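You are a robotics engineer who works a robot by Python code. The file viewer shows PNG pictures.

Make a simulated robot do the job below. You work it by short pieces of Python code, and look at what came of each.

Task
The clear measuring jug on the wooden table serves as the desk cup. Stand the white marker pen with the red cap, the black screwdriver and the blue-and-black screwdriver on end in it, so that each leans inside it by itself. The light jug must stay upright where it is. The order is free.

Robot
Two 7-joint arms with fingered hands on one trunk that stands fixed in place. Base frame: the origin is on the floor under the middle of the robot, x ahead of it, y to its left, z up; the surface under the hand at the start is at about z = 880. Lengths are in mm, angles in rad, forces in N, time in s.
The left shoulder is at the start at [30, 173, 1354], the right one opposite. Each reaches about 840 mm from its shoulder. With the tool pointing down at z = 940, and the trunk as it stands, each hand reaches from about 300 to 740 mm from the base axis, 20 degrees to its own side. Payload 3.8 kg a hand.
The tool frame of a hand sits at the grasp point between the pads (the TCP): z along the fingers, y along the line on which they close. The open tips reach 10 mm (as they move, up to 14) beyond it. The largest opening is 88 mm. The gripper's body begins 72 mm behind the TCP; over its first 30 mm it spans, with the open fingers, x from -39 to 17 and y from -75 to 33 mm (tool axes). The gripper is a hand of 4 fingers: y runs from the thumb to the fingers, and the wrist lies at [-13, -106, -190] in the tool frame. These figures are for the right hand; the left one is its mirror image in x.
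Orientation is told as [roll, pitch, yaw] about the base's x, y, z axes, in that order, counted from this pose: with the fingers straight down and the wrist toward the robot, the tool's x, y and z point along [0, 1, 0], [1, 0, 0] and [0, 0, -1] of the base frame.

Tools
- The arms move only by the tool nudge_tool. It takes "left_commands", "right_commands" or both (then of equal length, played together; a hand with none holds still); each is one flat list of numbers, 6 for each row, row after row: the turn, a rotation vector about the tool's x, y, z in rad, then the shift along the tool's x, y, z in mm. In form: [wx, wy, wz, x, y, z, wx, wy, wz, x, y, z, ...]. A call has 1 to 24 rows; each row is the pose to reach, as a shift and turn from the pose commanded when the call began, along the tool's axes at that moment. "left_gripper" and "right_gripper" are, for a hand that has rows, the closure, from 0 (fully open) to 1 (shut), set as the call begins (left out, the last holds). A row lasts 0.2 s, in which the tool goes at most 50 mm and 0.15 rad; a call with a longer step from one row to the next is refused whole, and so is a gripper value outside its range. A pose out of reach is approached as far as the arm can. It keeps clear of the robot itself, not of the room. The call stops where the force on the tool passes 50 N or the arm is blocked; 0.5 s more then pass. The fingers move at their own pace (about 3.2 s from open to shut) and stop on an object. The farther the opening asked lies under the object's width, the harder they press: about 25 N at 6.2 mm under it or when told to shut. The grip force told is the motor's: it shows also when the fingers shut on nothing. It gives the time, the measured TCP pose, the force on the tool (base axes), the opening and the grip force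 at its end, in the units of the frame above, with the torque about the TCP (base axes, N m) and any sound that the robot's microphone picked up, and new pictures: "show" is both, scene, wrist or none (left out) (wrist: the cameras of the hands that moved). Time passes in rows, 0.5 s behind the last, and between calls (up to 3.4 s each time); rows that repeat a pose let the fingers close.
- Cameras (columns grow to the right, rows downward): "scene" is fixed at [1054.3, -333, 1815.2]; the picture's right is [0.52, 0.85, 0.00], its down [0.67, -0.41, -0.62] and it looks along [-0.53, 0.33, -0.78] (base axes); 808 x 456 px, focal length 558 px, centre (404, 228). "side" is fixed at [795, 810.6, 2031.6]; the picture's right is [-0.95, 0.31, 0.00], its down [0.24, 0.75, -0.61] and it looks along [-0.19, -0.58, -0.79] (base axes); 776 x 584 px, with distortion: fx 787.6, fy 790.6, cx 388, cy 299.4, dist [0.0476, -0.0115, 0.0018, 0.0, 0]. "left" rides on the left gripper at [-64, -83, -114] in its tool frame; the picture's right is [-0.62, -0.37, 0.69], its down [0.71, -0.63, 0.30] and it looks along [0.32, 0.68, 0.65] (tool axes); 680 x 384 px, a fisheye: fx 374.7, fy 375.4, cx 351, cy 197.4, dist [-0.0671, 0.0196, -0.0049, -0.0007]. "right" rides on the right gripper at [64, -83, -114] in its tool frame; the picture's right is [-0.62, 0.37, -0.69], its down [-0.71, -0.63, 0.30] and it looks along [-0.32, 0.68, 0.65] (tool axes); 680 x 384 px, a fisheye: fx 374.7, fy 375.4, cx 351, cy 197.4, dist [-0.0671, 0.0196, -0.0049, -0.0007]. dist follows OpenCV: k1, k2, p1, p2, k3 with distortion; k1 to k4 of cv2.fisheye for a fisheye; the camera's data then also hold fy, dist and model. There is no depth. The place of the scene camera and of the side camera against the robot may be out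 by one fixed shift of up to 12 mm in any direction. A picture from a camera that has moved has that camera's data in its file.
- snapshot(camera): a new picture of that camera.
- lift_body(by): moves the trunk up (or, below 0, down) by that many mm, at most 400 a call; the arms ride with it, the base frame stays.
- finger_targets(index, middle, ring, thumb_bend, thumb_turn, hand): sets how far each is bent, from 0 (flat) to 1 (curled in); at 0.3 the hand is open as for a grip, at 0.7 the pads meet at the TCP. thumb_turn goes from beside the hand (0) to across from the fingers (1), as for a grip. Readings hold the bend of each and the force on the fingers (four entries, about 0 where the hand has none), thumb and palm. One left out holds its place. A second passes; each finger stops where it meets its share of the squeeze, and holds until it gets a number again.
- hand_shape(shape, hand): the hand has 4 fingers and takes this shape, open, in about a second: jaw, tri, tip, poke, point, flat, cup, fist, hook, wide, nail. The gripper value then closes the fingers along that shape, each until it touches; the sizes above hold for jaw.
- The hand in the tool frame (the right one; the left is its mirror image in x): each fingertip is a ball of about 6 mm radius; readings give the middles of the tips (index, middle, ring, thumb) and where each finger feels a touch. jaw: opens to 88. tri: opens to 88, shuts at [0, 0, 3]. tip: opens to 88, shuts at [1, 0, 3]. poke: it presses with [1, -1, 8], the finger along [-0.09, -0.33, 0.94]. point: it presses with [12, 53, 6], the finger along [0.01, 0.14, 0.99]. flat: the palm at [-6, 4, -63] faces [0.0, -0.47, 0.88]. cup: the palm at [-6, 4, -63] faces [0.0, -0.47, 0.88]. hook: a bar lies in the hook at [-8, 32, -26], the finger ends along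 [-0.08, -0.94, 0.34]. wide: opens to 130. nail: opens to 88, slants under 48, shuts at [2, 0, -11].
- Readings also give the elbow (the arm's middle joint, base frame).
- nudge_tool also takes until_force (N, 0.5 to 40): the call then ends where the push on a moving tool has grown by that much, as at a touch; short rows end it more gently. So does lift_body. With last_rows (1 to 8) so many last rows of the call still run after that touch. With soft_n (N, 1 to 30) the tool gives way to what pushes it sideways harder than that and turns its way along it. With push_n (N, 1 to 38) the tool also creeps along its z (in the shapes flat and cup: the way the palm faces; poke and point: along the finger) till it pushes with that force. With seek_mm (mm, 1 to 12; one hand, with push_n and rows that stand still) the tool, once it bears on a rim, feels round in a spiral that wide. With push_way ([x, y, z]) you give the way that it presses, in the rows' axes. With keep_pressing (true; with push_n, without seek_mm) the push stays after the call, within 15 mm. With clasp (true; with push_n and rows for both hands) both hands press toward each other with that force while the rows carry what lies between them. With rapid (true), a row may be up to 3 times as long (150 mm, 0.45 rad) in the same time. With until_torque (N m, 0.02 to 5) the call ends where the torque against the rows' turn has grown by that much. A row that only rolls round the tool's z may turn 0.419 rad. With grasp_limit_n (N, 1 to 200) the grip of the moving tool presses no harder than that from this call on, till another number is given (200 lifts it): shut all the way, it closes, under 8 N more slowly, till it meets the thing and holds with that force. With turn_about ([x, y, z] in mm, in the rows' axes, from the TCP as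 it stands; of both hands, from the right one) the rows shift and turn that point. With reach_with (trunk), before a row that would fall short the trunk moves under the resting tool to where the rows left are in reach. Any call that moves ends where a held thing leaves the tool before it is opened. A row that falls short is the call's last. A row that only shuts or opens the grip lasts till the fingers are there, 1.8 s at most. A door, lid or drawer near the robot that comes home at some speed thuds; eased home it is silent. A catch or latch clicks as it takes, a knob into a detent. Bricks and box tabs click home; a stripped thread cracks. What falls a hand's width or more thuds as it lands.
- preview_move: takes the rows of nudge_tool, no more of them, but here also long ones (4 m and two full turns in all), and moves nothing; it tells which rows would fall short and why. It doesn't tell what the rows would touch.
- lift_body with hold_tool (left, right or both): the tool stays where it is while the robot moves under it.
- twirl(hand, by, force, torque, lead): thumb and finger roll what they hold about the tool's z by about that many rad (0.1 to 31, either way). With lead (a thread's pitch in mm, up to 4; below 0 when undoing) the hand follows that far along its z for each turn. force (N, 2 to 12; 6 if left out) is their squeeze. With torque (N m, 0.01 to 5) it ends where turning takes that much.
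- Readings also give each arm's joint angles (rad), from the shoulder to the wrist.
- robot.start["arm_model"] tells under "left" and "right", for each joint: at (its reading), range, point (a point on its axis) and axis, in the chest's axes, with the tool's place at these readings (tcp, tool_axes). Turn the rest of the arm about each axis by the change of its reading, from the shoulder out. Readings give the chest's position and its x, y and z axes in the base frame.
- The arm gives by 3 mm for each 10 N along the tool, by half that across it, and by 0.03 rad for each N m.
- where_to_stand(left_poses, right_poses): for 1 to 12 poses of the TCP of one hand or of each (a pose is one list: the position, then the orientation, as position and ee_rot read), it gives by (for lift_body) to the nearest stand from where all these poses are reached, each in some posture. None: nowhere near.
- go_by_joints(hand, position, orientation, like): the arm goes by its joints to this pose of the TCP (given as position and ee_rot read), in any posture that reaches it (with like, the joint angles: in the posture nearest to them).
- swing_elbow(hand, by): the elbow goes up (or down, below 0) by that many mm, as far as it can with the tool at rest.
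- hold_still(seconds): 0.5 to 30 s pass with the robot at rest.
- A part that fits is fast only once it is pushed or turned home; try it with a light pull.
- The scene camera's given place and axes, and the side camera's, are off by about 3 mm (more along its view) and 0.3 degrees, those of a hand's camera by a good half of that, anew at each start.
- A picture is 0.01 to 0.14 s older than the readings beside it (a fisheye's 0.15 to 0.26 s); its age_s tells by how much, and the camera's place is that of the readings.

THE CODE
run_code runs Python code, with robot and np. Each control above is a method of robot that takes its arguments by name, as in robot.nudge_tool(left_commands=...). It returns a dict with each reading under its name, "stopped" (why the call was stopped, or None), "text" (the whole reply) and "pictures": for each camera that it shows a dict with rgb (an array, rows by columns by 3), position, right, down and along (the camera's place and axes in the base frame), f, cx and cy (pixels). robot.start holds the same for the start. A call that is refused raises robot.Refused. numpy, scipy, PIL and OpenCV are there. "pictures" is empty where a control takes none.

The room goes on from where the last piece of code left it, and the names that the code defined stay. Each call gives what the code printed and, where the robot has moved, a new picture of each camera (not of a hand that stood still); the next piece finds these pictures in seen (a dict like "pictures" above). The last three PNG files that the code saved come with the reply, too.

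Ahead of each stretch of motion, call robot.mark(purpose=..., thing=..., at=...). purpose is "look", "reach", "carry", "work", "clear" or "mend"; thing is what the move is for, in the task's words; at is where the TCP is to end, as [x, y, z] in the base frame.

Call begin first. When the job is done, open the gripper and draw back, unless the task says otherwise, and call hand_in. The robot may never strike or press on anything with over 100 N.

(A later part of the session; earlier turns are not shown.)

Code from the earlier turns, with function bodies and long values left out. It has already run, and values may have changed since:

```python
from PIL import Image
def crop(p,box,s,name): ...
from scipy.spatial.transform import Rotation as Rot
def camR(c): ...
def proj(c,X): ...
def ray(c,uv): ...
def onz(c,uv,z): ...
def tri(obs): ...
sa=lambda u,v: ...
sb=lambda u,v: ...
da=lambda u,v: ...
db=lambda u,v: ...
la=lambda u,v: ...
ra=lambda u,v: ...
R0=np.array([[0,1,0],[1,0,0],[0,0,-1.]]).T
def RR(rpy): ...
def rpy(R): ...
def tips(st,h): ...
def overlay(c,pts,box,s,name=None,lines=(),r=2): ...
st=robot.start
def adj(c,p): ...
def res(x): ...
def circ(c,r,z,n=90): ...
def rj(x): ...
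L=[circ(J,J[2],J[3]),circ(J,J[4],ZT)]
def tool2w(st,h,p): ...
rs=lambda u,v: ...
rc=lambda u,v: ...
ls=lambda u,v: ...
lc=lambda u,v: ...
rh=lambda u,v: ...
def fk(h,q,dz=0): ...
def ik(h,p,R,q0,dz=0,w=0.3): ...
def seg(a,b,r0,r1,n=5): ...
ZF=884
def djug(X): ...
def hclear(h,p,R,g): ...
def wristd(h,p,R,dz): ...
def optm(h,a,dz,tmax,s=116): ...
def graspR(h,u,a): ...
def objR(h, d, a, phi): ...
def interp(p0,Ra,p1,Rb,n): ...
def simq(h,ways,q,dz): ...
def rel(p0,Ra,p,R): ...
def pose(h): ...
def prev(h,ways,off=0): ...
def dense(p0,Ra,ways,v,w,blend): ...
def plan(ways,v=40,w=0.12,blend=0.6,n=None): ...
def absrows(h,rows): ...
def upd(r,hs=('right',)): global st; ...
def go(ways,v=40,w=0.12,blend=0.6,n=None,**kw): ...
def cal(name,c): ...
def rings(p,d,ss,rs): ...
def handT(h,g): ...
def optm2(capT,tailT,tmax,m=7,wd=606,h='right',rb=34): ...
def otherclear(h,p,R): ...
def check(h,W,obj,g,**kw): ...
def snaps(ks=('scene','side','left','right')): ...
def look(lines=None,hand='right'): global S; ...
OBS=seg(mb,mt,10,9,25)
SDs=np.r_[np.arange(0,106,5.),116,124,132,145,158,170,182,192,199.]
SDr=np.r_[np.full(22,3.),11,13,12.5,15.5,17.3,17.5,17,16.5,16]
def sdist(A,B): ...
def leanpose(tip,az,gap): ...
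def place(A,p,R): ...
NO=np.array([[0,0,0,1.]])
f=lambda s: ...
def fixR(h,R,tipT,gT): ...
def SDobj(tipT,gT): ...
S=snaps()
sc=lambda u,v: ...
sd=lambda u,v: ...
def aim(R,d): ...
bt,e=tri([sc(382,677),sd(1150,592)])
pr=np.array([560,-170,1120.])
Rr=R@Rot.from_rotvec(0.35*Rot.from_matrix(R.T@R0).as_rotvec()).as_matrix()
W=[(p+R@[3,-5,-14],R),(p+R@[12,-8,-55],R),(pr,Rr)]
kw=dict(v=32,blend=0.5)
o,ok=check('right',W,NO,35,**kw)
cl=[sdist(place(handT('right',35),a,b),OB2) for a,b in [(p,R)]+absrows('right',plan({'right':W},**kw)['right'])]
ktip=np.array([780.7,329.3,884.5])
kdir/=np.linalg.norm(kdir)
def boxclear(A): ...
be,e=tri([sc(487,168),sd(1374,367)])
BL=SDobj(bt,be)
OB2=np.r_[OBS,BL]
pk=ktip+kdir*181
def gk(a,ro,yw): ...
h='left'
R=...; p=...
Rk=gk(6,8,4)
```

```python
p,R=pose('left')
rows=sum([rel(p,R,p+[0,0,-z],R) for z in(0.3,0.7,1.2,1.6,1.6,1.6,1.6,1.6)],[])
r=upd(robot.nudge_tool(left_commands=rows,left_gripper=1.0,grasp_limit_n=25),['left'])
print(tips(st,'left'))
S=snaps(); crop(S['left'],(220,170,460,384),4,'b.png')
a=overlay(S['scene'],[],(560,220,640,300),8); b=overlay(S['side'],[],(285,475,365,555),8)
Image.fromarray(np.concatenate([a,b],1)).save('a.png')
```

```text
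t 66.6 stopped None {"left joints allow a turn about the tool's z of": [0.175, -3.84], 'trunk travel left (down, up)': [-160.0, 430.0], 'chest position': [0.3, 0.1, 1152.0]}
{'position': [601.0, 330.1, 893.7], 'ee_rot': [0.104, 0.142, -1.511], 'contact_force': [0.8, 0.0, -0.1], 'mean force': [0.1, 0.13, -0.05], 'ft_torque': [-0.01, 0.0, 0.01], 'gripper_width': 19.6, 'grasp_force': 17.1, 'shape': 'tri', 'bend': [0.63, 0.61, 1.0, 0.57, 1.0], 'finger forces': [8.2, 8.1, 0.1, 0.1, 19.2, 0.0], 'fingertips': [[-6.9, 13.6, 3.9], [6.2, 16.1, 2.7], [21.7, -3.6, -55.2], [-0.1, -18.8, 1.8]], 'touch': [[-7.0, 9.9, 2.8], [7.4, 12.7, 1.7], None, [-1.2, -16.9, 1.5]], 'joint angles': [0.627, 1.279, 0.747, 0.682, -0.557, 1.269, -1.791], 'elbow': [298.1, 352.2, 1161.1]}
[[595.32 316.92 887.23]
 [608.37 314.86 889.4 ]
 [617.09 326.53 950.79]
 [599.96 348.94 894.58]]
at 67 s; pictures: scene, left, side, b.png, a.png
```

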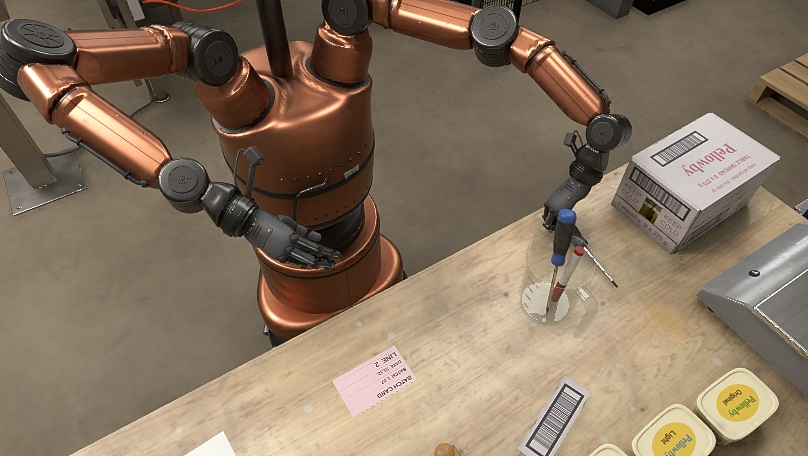

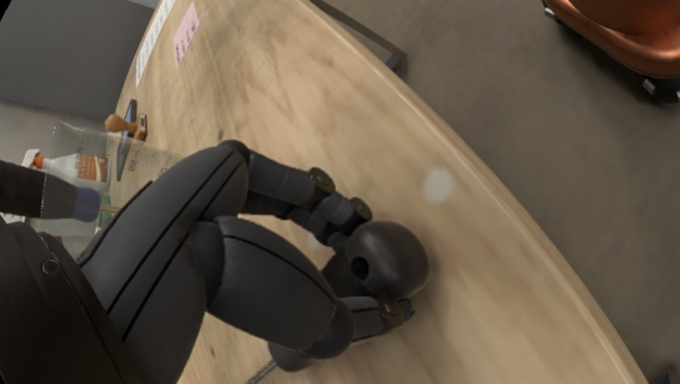

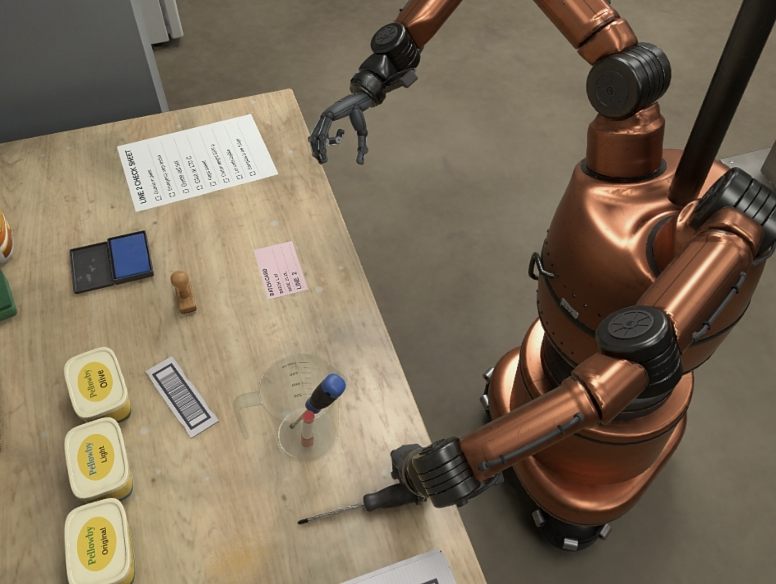

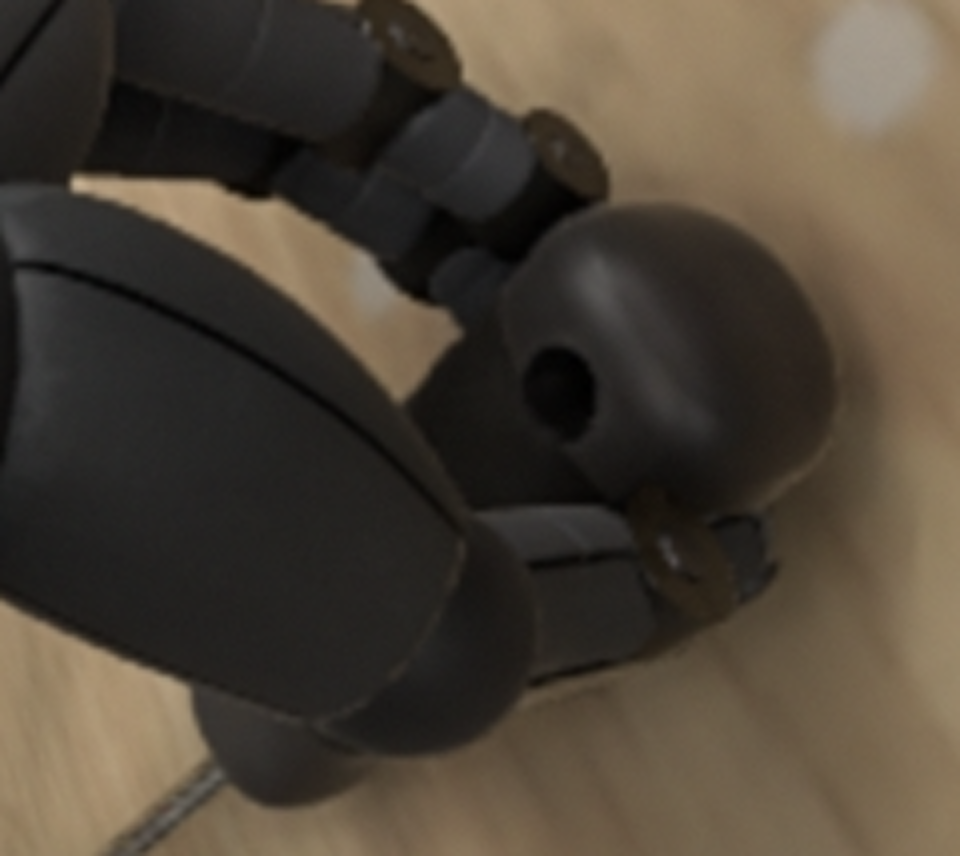

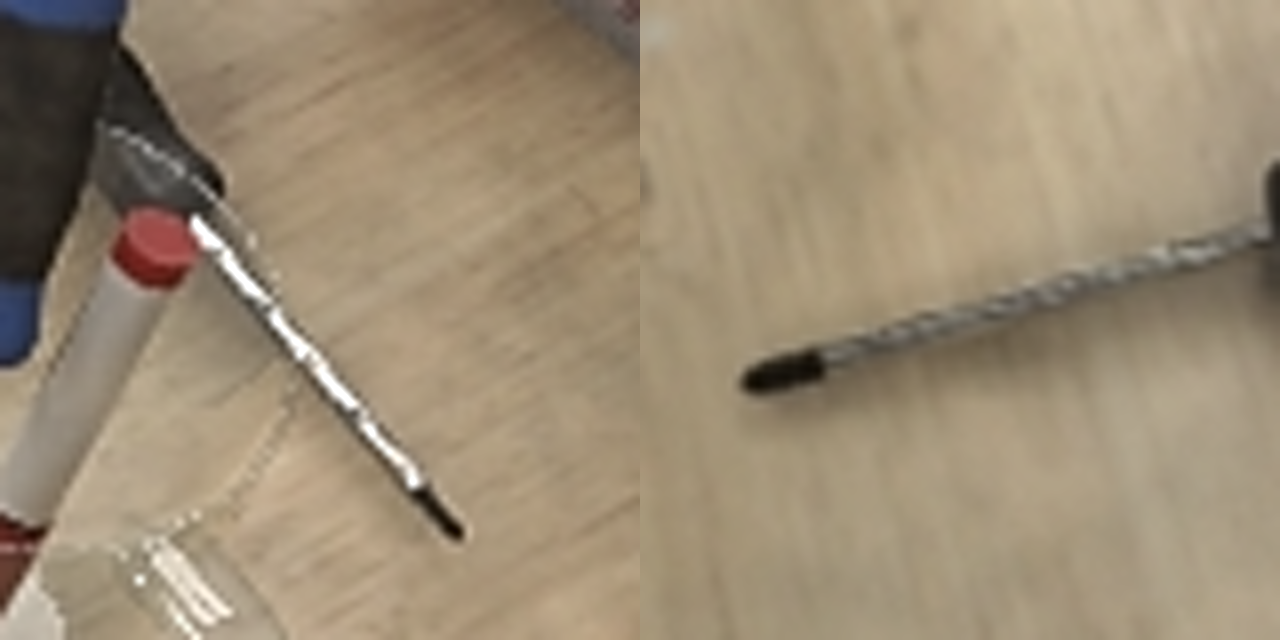

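```python
p,R=pose('left')
tp,e=tri([(S['scene'],(560+463/8,220+540/8)),(S['side'],(285+(742-640)/8,475+383/8))]); print(tp,e); tipT=R.T@(tp-p); gT=np.array([0,-2,-2.]); print(tipT)
A=np.radians(-65); tipF=np.array([722,182,ZF]); dF,t=leanpose(tipF,A,3)
RF=fixR('left',objR('left',dF,0,np.radians(82)),tipT,gT); pF=tipF-RF@tipT; print(pF,rpy(RF))
w=Rot.from_matrix(R.T@RF).as_rotvec(); print(np.linalg.norm(w)); W=[(p+[-2,0,16],R)]
for s in np.linspace(0,1,13)[1:]:
    Rs=R@Rot.from_rotvec(w*s).as_matrix(); q=p+np.array([-2-5*s,-50*s**1.5,0]); q[2]=tp[2]+18+30*s**0.6+15*s**3-(Rs@tipT)[2]; W.append((q,Rs))
def check2(W,g,obj,**kw):
    o,ok=check('left',W,obj,g,**kw); PR=absrows('left',plan({'left':W},**kw)['left'])
    c=np.array([[sdist(place(handT('left',g),a,b),OB2),sdist(place(obj,a,b),OB2),boxclear(place(np.r_[handT('left',g),obj],a,b))] for a,b in PR])
    print('hand-things, obj-things, box',c.min(0)); return o,c,ok
kw=dict(v=22,w=0.125,blend=0.3)
o,c,ok=check2(W,19,SDobj(tipT,gT),**kw); print(o[:,2])
assert ok and o[:,[0,1,3]].min()>25 and c.min()>25
robot.mark(purpose='carry',thing='black screwdriver',at=[float(x) for x in pF])
r=go({'left':W},**kw)
S=snaps(); p,R=pose('left'); crop(S['left'],(220,170,460,384),4,'b.png')
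tp=p+R@tipT; print(tp,proj(S['scene'],tp),proj(S['side'],tp),proj(S['right'],tp))
a=overlay(S['scene'],[tp],(500,120,630,270),4); b=overlay(S['side'],[tp],(350,350,480,500),4); c=overlay(S['right'],[tp],(0,100,130,250),4)
Image.fromarray(np.concatenate([a,b,c],1)).save('a.png')
```

```text
[780.43 325.72 885.46] [0.36 0.36]
[177.25  16.11  24.56]
[ 743.14  143.09 1058.13] [-1.29 -0.11  1.45]
3.0224582149844244
rows 24 hand-jug, obj-jug, obj-table, other hand [ 91.36  89.65   5.07 325.21] wrist 607.0 step 14.0 0.142
every row is in reach
hand-things, obj-things, box [91.59 86.36 17.36]
[ 5.07 14.4  18.64 22.5  26.27 31.72 33.82 35.65 36.94 38.58 40.02 41.56 43.16 44.79 46.51 48.37 50.25 52.34 54.52 56.78 59.43 61.86 63.94 65.26]
Traceback (most recent call last):
  File "code37", line 15, in <module>
    assert ok and o[:,[0,1,3]].min()>25 and c.min()>25
           ^^^^^^^^^^^^^^^^^^^^^^^^^^^^^^^^^^^^^^^^^^^
AssertionError
at 67 s; pictures: scene, side
```

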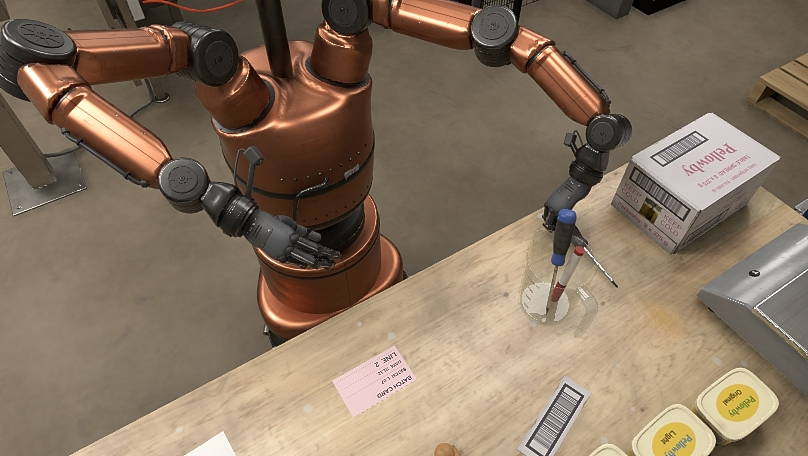

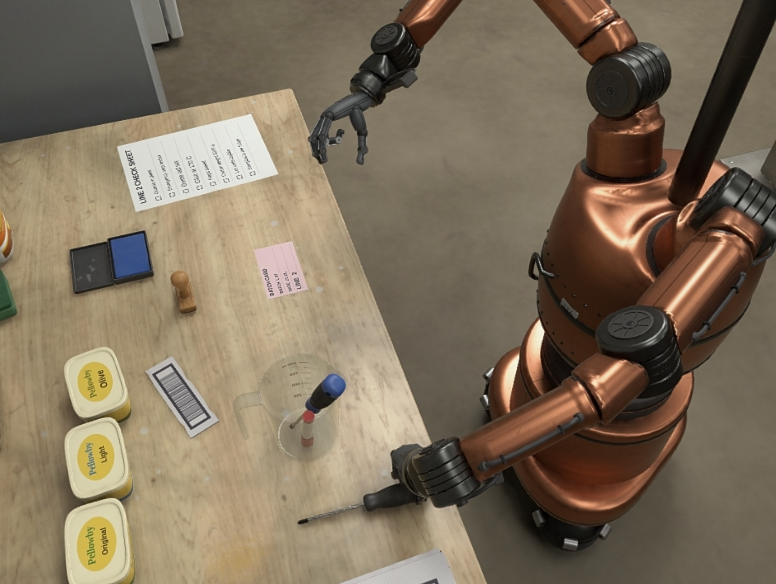

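```python
dI=np.array([0.15,0.2,-0.97]); dI/=np.linalg.norm(dI)
RI=fixR('left',objR('left',dI,0,np.radians(10)),tipT,gT)
w=Rot.from_matrix(R.T@RI).as_rotvec(); print(np.linalg.norm(w)); W=[(p+[-2,0,16],R)]
for s in np.linspace(0,1,13)[1:]:
    Rs=R@Rot.from_rotvec(w*s).as_matrix(); q=p+np.array([-2-22*np.sin(s*2),-45*s,0]); q[2]=tp[2]+16+25*s**0.6+15*s**3-(Rs@tipT)[2]; W.append((q,Rs))
kw=dict(v=24,w=0.125,blend=0.3)
o,c,ok=check2(W,19,SDobj(tipT,gT),**kw); print(o[:,2],o[:,4])
pr=prev('left',W+[(pF+[0,0,180],RF),(pF,RF)])
assert ok and o[:,[0,1,3]].min()>25 and c.min()>25 and o[:,4].max()<611 and 'every row' in pr['text']
robot.mark(purpose='carry',thing='black screwdriver',at=[float(x) for x in pF])
r=go({'left':W},**kw)
S=snaps(); p,R=pose('left'); crop(S['left'],(220,170,460,384),4,'b.png')
tp=p+R@tipT; print(tp,proj(S['scene'],tp),proj(S['side'],tp),proj(S['right'],tp))
a=overlay(S['scene'],[tp],(500,120,630,270),4); b=overlay(S['side'],[tp],(350,350,480,500),4); c=overlay(S['right'],[tp],(0,100,130,250),4)
Image.fromarray(np.concatenate([a,b,c],1)).save('a.png')
```

```text
2.0859283429200013
rows 20 hand-jug, obj-jug, obj-table, other hand [ 91.29  89.64   4.4  433.46] wrist 614.0 step 14.0 0.121
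every row is in reach
hand-things, obj-things, box [84.51 98.56 51.48]
[ 4.4  15.99 23.33 25.82 27.69 29.38 31.03 32.63 34.26 35.96 37.73 39.64 41.68 43.84 46.24 48.86 51.61 54.68 56.92 58.26] [607.66 607.31 610.55 612.9  613.97 613.7  612.06 609.02 604.55 598.69 591.47 582.88 573.05 562.05 549.95 536.91 523.09 508.63 498.73 493.69]
every row is in reach
left fingertips at the last pose, as now bent (base frame): [[748.0, 155.0, 1066.0], [744.0, 160.0, 1054.0], [682.0, 147.0, 1053.0], [740.0, 124.0, 1056.0]]
Traceback (most recent call last):
  File "code38", line 10, in <module>
    assert ok and o[:,[0,1,3]].min()>25 and c.min()>25 and o[:,4].max()<611 and 'every row' in pr['text']
           ^^^^^^^^^^^^^^^^^^^^^^^^^^^^^^^^^^^^^^^^^^^^^^^^^^^^^^^^^^^^^^^^^^^^^^^^^^^^^^^^^^^^^^^^^^^^^^
AssertionError
at 67 s; pictures: scene, side
```

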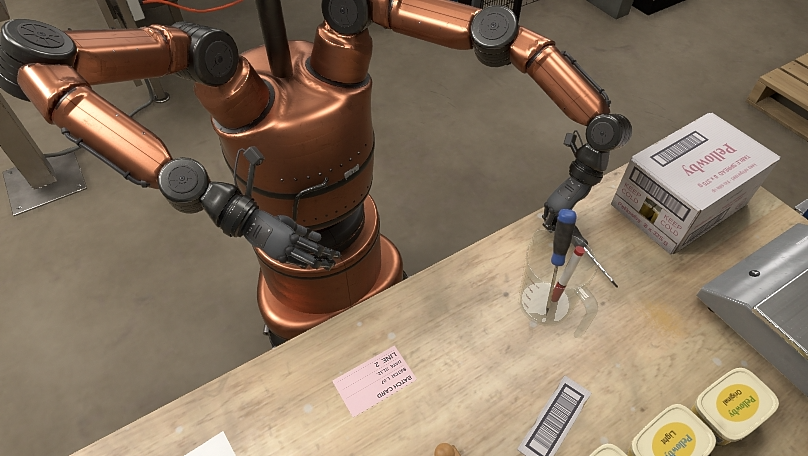

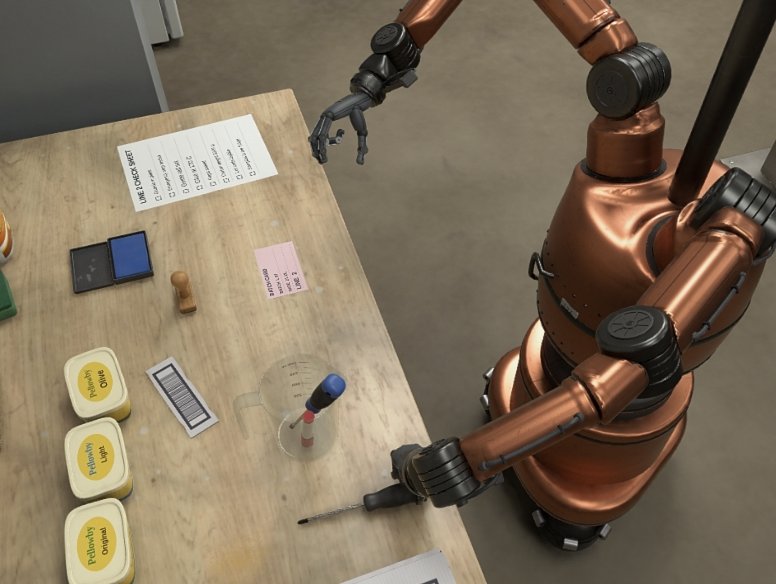

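```python
RI=fixR('left',objR('left',dI,0,np.radians(24)),tipT,gT)
w=Rot.from_matrix(R.T@RI).as_rotvec(); print(np.linalg.norm(w)); W=[(p+[-3,-1,16],R)]
for s in np.linspace(0,1,13)[1:]:
    Rs=R@Rot.from_rotvec(w*s).as_matrix(); q=p+np.array([-3-18*np.sin(s*3.1),-1-42*s,0]); q[2]=tp[2]+16+25*s**0.6+15*s**3-(Rs@tipT)[2]; W.append((q,Rs))
o,c,ok=check2(W,19,SDobj(tipT,gT),**kw)
assert ok and o[:,[0,1,3]].min()>25 and c.min()>25 and o[:,4].max()<612
robot.mark(purpose='carry',thing='black screwdriver',at=[float(x) for x in pF])
r=go({'left':W},**kw)
S=snaps(); p,R=pose('left'); crop(S['left'],(220,170,460,384),4,'b.png')
tp=p+R@tipT; print(tp,proj(S['scene'],tp),proj(S['side'],tp),proj(S['right'],tp))
a=overlay(S['scene'],[tp],(500,120,630,270),4); b=overlay(S['side'],[tp],(350,350,480,500),4); c=overlay(S['right'],[tp],(0,100,130,250),4)
Image.fromarray(np.concatenate([a,b,c],1)).save('a.png')
```

```text
2.2565167685375123
rows 22 hand-jug, obj-jug, obj-table, other hand [ 91.3   89.2    4.31 428.48] wrist 607.0 step 13.0 0.117
every row is in reach
hand-things, obj-things, box [89.52 85.16 48.36]
t 71.3 stopped None {"left joints allow a turn about the tool's z of": [1.745, -2.269], 'trunk travel left (down, up)': [-160.0, 430.0], 'chest position': [0.3, 0.1, 1152.0]}
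{'position': [595.3, 286.1, 1116.0], 'ee_rot': [-1.294, -0.118, 0.405], 'contact_force': [0.6, -0.3, -1.1], 'ft_torque': [-0.03, 0.0, 0.02], 'gripper_width': 18.9, 'grasp_force': 25.5, 'shape': 'tri', 'bend': [0.66, 0.61, 1.0, 0.6, 1.0], 'finger forces': [9.4, 13.4, 0.0, 0.1, 30.8, 0.0], 'fingertips': [[-7.6, 10.3, 3.3], [8.0, 16.1, 3.6], [21.7, -3.6, -55.2], [0.6, -18.1, 2.2]], 'touch': [[-7.9, 9.3, 0.7], [8.7, 13.8, 2.0], None, [0.7, -16.5, -1.9]], 'joint angles': [1.323, 1.058, 1.29, 1.717, 0.569, 0.164, -0.714], 'elbow': [134.6, 478.2, 1202.3]}
[619.4  323.43 941.91] [[567.12 215.05]] [[399.59 474.18]] [[ 33.52 219.67]]
at 71 s; pictures: scene, left, side, b.png, a.png
```

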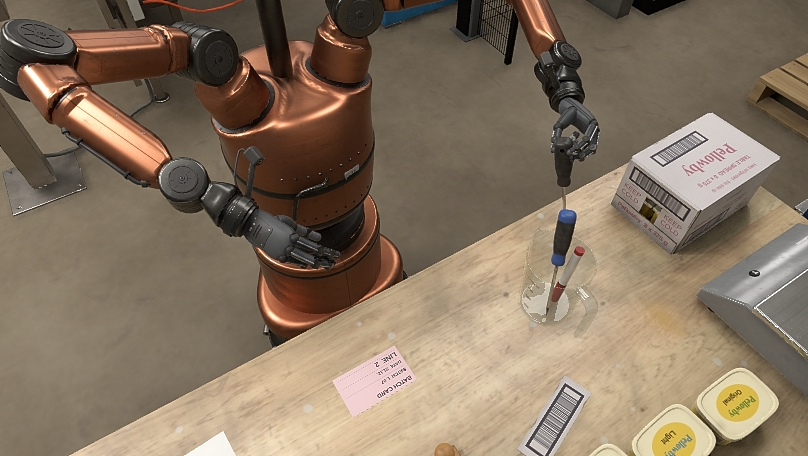

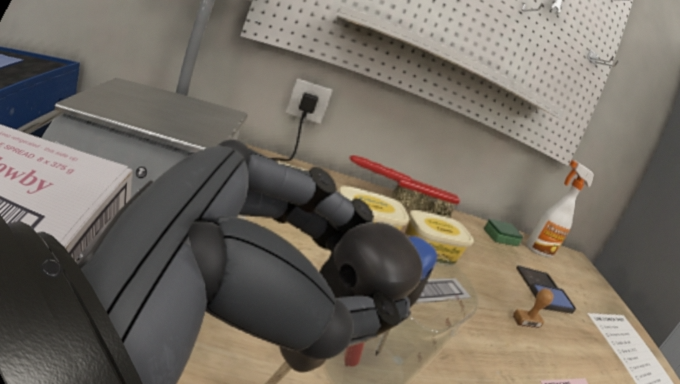

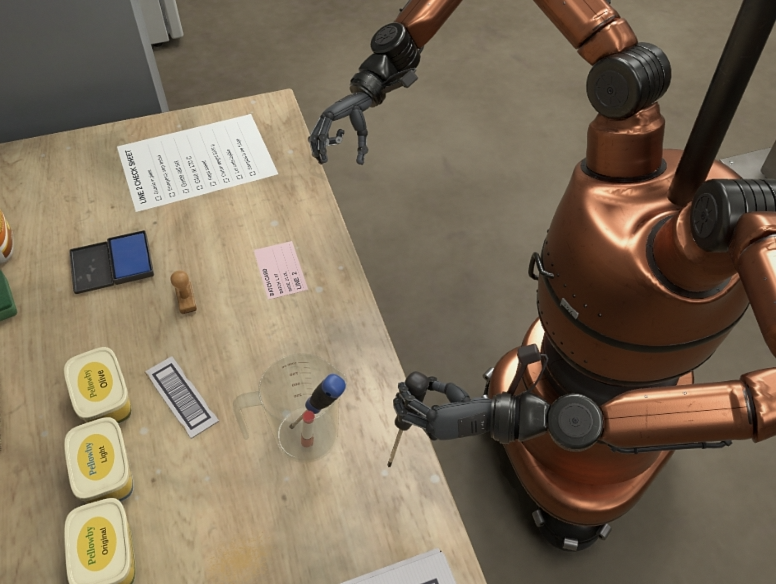

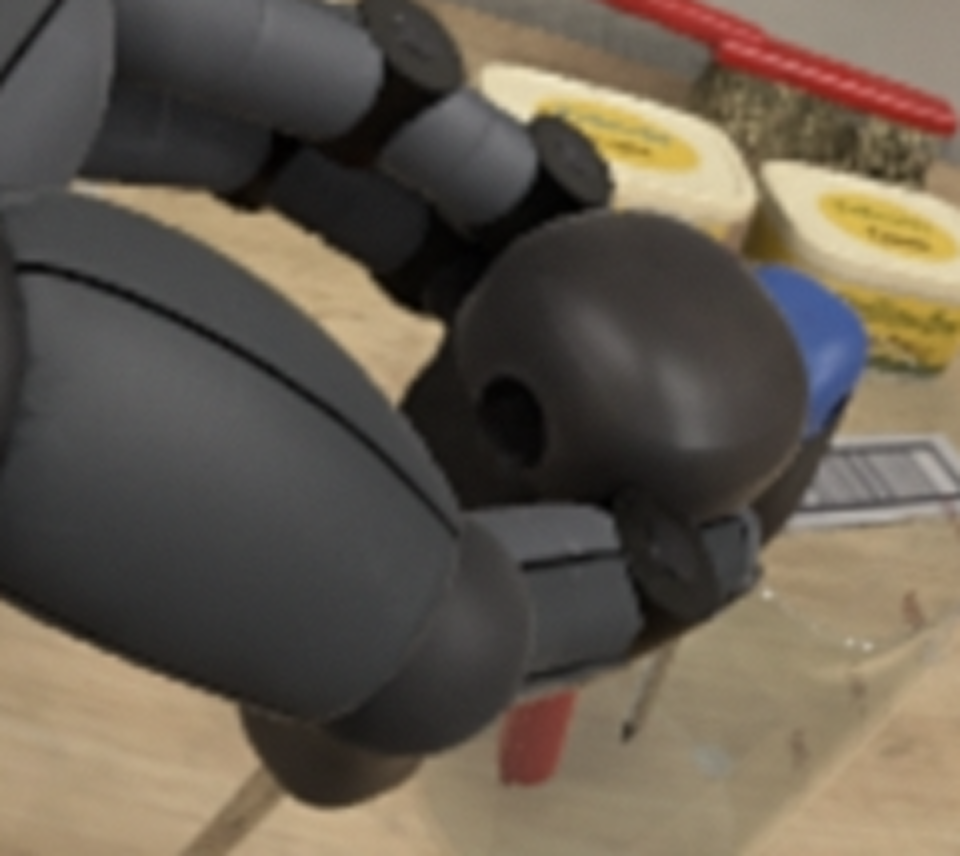

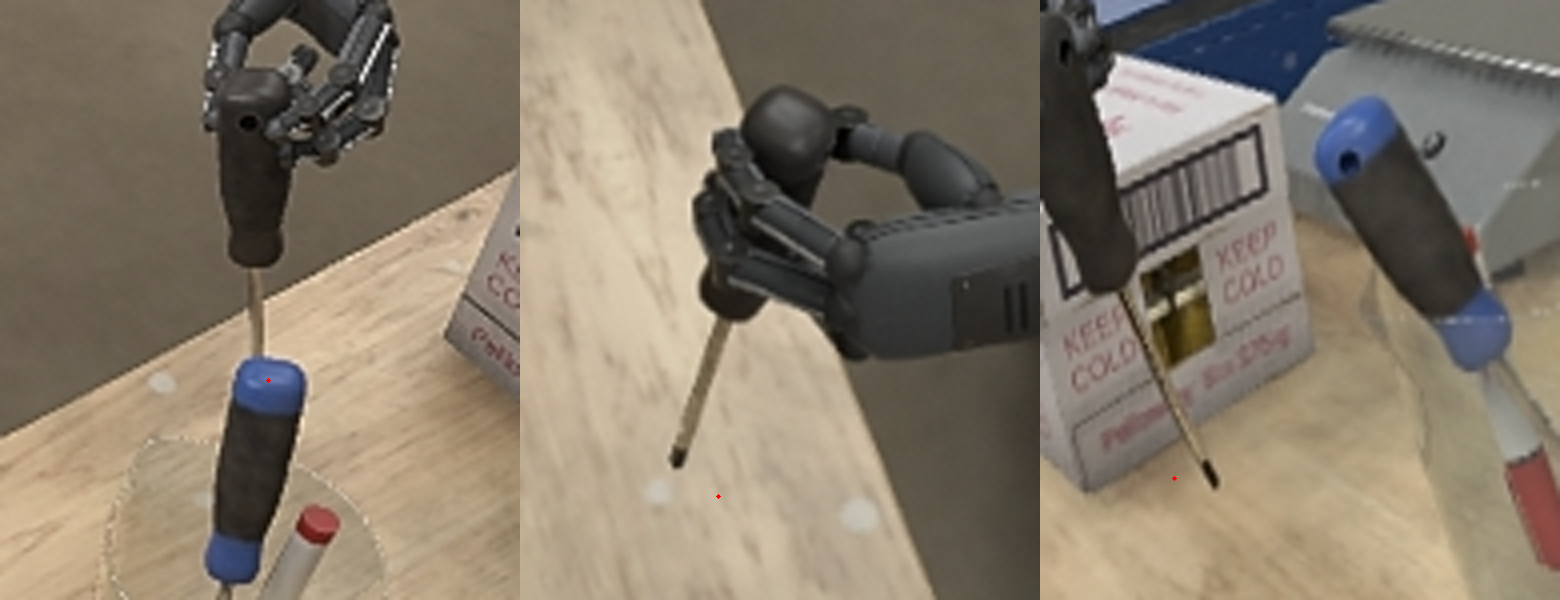

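```python
tp,e=tri([(S['side'],(350+(675-520)/4,350+467/4)),(S['right'],((1217-1040)/4,100+489/4))]); print(tp,e); tipT=R.T@(tp-p)
en,e=tri([(S['scene'],(500+252/4,120+85/4)),(S['side'],(350+(790-520)/4,350+122/4)),(S['left'],(220+650/4,170+345/4))]); print(en,e,np.linalg.norm(en-tp)); enT=R.T@(en-p)
gT=tipT+(enT-tipT)*180/np.linalg.norm(enT-tipT); print(tipT,enT,gT)
RF=fixR('left',objR('left',dF,0,np.radians(82)),tipT,gT); pF=tipF-RF@tipT; print(pF,rpy(RF))
w=Rot.from_matrix(R.T@RF).as_rotvec(); f=lambda s:R@Rot.from_rotvec(w*s).as_matrix()
at=lambda tip,Rs:(np.array(tip,float)-Rs@tipT,Rs)
W=[at([610,200,1062],f(0.55)),at([665,150,1072],f(0.85)),at([724,156,1062],RF),at([724,162,975],RF)]
kw=dict(v=30,w=0.11,blend=0.8)
o,c,ok=check2(W,19,SDobj(tipT,gT),**kw); print(o[:,1],c[:,1])
assert ok and o[:,[0,1,3]].min()>18 and c.min()>15
r=go({'left':W},**kw)
p,R=pose('left'); LL=L+rings(p+R@tipT,R@(gT-tipT),SDs[::3],SDr[::3]); look(LL,None); print(p+R@tipT)
a=overlay(S['right'],[],(40,80,220,280),4,lines=LL); b=overlay(S['left'],[],(220,184,460,384),4); Image.fromarray(np.concatenate([a,b],1)).save('b.png')
```

```text
[630.98 305.06 937.71] [0.55 0.55]
[ 583.61  288.42 1129.52] [1.54 1.75 1.6 ] 198.27156317655363
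[175.79  19.    46.44] [-12.19  -8.17 -10.47] [ 5.14 -5.66 -5.22]
[ 748.37  146.03 1061.29] [-1.15 -0.08  1.47]
rows 17 hand-jug, obj-jug, obj-table, other hand [107.74  18.66  61.1  157.54] wrist 560.0 step 28.0 0.101
every row is in reach
hand-things, obj-things, box [ 83.28  24.78 141.04]
[96.39 88.92 78.53 69.56 61.82 53.79 51.34 46.93 42.5  41.83 37.49 36.   32.41 26.49 22.92 20.1  18.66] [80.99 74.53 69.34 62.23 57.85 56.96 56.47 52.52 48.99 49.   47.51 44.27 41.05 34.87 26.8  24.78 25.2 ]
t 75.3 stopped None {"left joints allow a turn about the tool's z of": [6.283, -4.189], 'trunk travel left (down, up)': [-160.0, 430.0], 'chest position': [0.2, 0.1, 1154.1]}
{'position': [750.2, 126.3, 1152.8], 'ee_rot': [-1.152, -0.075, 1.469], 'contact_force': [0.0, 0.3, -1.2], 'ft_torque': [-0.01, 0.02, -0.01], 'gripper_width': 19.1, 'grasp_force': 25.2, 'shape': 'tri', 'bend': [0.68, 0.62, 1.0, 0.57, 1.0], 'finger forces': [11.0, 14.1, 0.0, 0.0, 30.5, 0.1], 'fingertips': [[-6.0, 9.9, 2.1], [4.2, 15.0, 1.6], [21.7, -3.6, -55.2], [-0.2, -18.7, 1.9]], 'touch': [[-6.0, 9.2, -1.2], [3.7, 13.1, 1.8], None, [-0.9, -18.6, -2.2]], 'joint angles': [0.244, 1.292, 1.14, 1.206, 0.48, -1.477, -0.333], 'elbow': [339.5, 241.2, 1209.8]}
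[724.58 161.48 975.25]
at 75 s; pictures: scene, left, side, a.png, b.png
```

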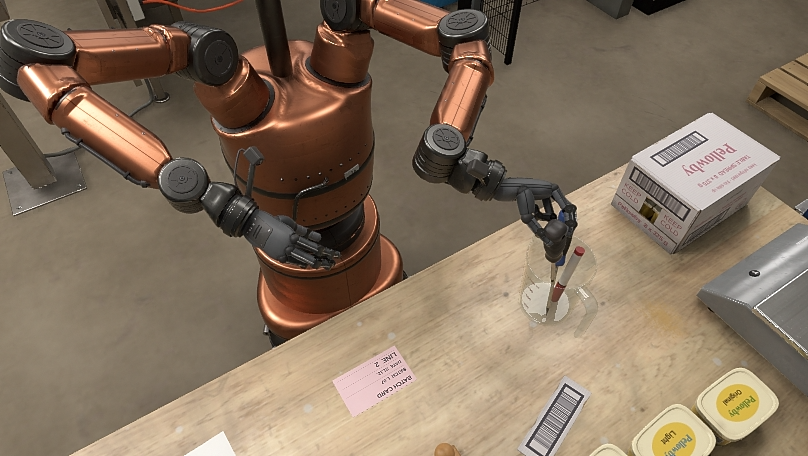

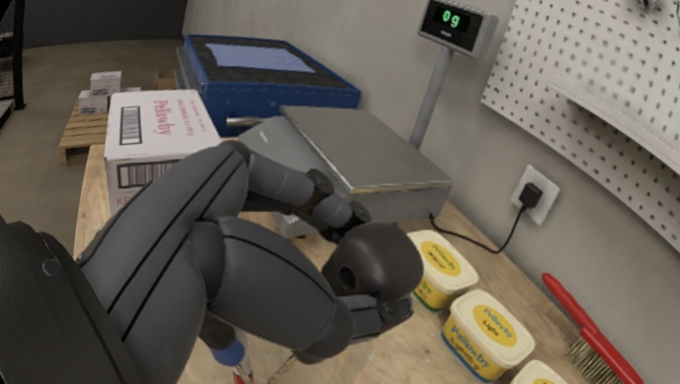

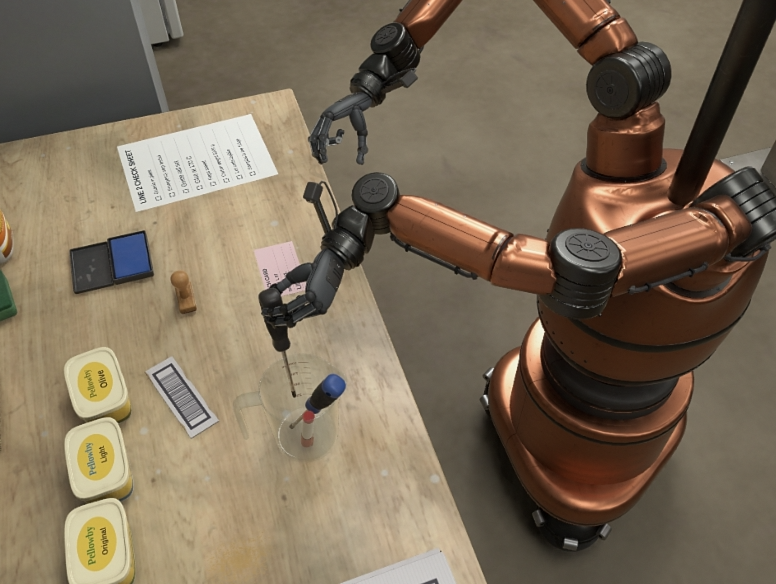

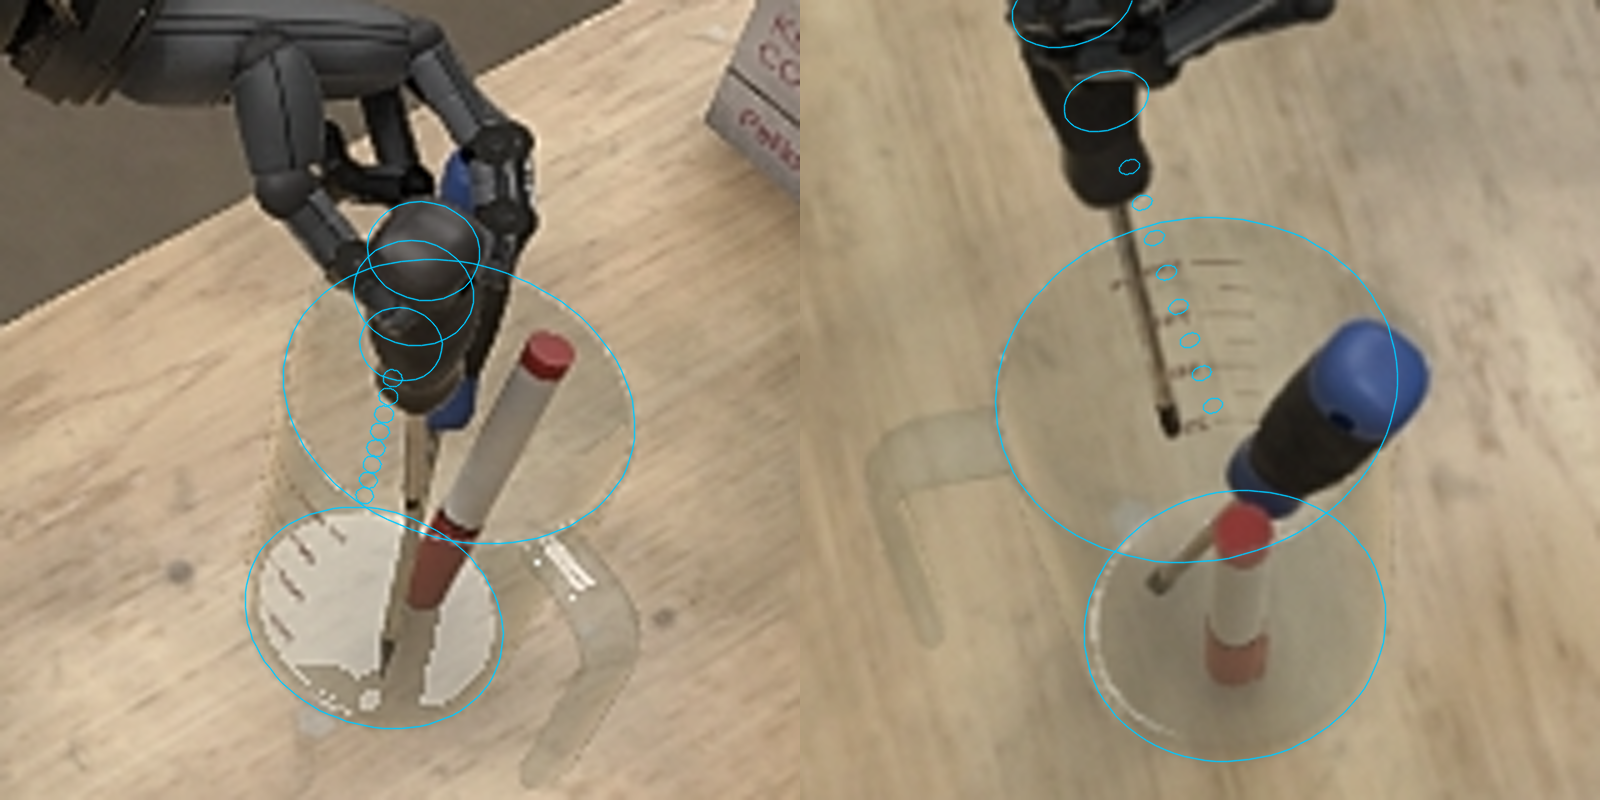

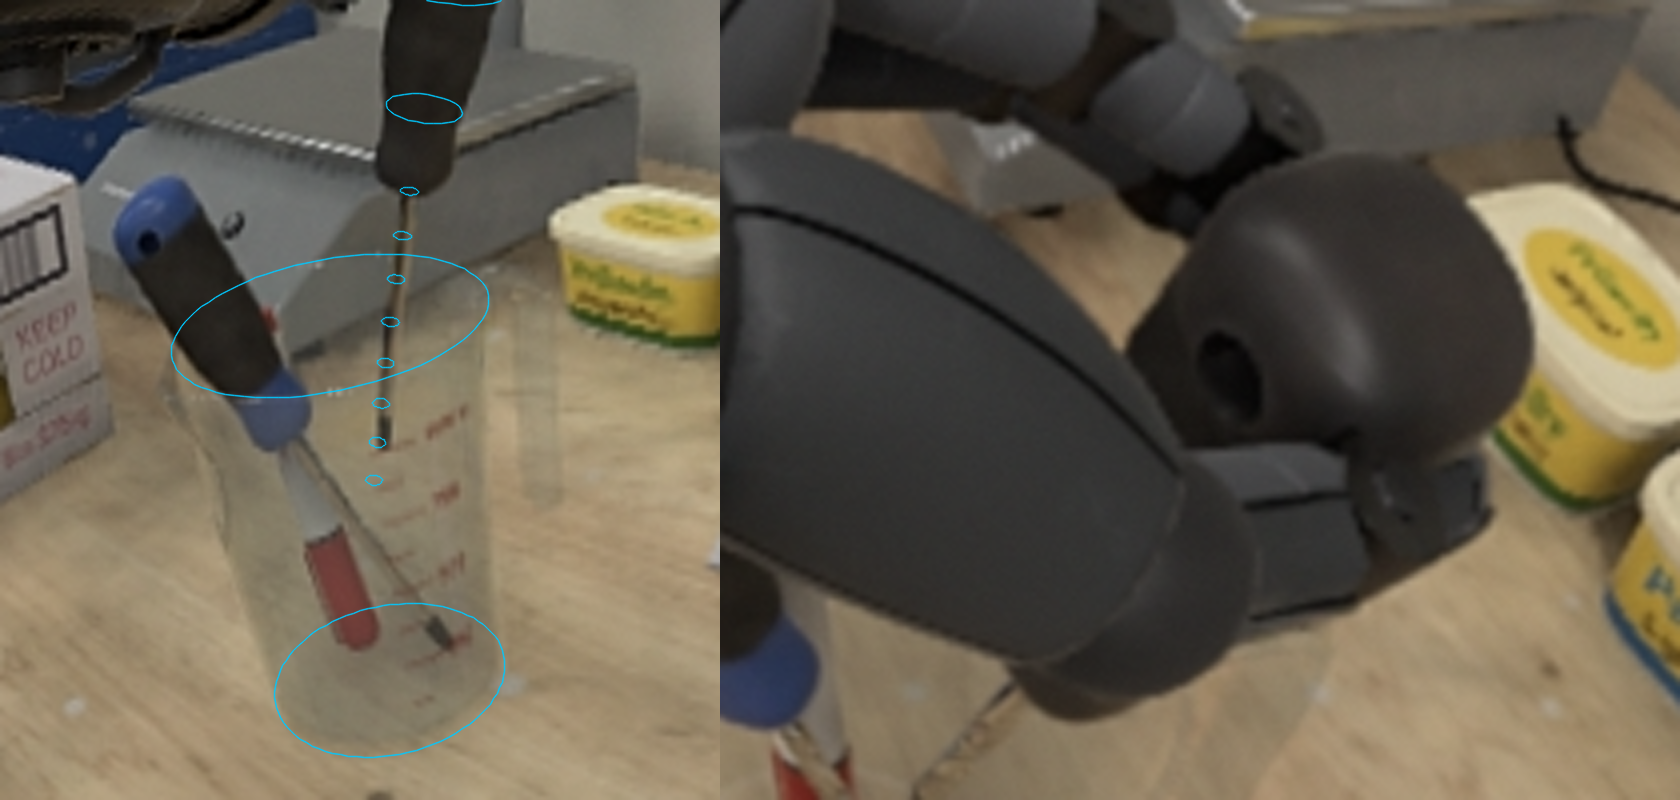

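```python
sr=lambda u,v:(S['right'],(40+u/4,80+v/4))
tp,e=tri([sc(413,510),sd(1174,437),sr(383,449)]); print(tp,e); tipT=R.T@(tp-p)
gT=np.array([0,-5,-5.5]); print(tipT,np.linalg.norm(tipT-gT))
print('blue tip',tri([sc(382,677),sd(1150,592),sr(449,649)]))
A=np.radians(-60); tipF=np.array([719,179,ZF]); dF,t=leanpose(tipF,A,3)
RF=aim(R,dF); pF=tipF-RF@tipT; print(pF,np.degrees(t),hclear('left',pF,RF,35).min(),sdist(place(handT('left',35),pF,RF),OB2),sdist(place(SDobj(tipT,gT),pF,RF),OB2))
W=[at([720,166,948],RF),at([718,176,900],RF)]
kw=dict(v=18,w=0.06,blend=0.5)
o,c,ok=check2(W,19,SDobj(tipT,gT),**kw); print(o[:,1],c[:,1])
assert ok and o[:,[0,1,3]].min()>4 and c.min()>8
r=go({'left':W},**kw)
def lookL():
    global p,R
    p,R=pose('left'); LL=L+rings(p+R@tipT,R@(gT-tipT),SDs[::3],SDr[::3]); look(LL,None); print(p+R@tipT)
    a=overlay(S['right'],[],(40,80,220,280),4,lines=LL); b=overlay(S['left'],[],(220,184,460,384),4); Image.fromarray(np.concatenate([a,b],1)).save('b.png')
lookL()
```

```text
[738.77 170.66 977.99] [0.52 0.32 0.63]
[168.65  29.75  57.69] 183.42001484667458
blue tip (array([754.14, 168.28, 885.53]), array([1.12, 0.66, 1.55]))
[ 746.28  145.4  1059.45] 13.922053326549117 21.99784828314549 10.266044680438768 11.926846397179776
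rows 7 hand-jug, obj-jug, obj-table, other hand [ 36.63   6.86  16.8  158.17] wrist 553.0 step 16.0 0.042
every row is in reach
hand-things, obj-things, box [ 24.18  13.72 286.94]
[23.04 21.09 18.61 13.35  8.16  8.13  6.86] [19.19 15.53 15.45 15.45 14.68 14.03 13.72]
t 77.2 stopped None {"left joints allow a turn about the tool's z of": [6.283, -4.189], 'trunk travel left (down, up)': [-160.0, 430.0], 'chest position': [0.3, 0.2, 1154.1]}
{'position': [744.8, 144.7, 1074.9], 'ee_rot': [-1.073, -0.011, 1.489], 'contact_force': [-0.5, 0.3, -1.5], 'ft_torque': [0.01, 0.0, -0.04], 'gripper_width': 19.2, 'grasp_force': 25.1, 'shape': 'tri', 'bend': [0.69, 0.63, 1.0, 0.58, 1.0], 'finger forces': [8.5, 13.7, 0.0, 0.0, 28.7, 0.0], 'fingertips': [[-8.2, 8.4, 2.2], [11.4, 15.7, 1.7], [21.7, -3.6, -55.2], [-2.1, -16.6, 1.7]], 'touch': [[-7.7, 12.3, -6.5], [11.1, 12.2, 0.8], None, [-2.0, -15.7, -2.8]], 'joint angles': [0.309, 1.365, 1.103, 1.23, 0.508, -1.459, -0.265], 'elbow': [342.3, 253.4, 1180.5]}
[717.65 178.71 899.51]
at 77 s; pictures: scene, left, side, a.png, b.png
```

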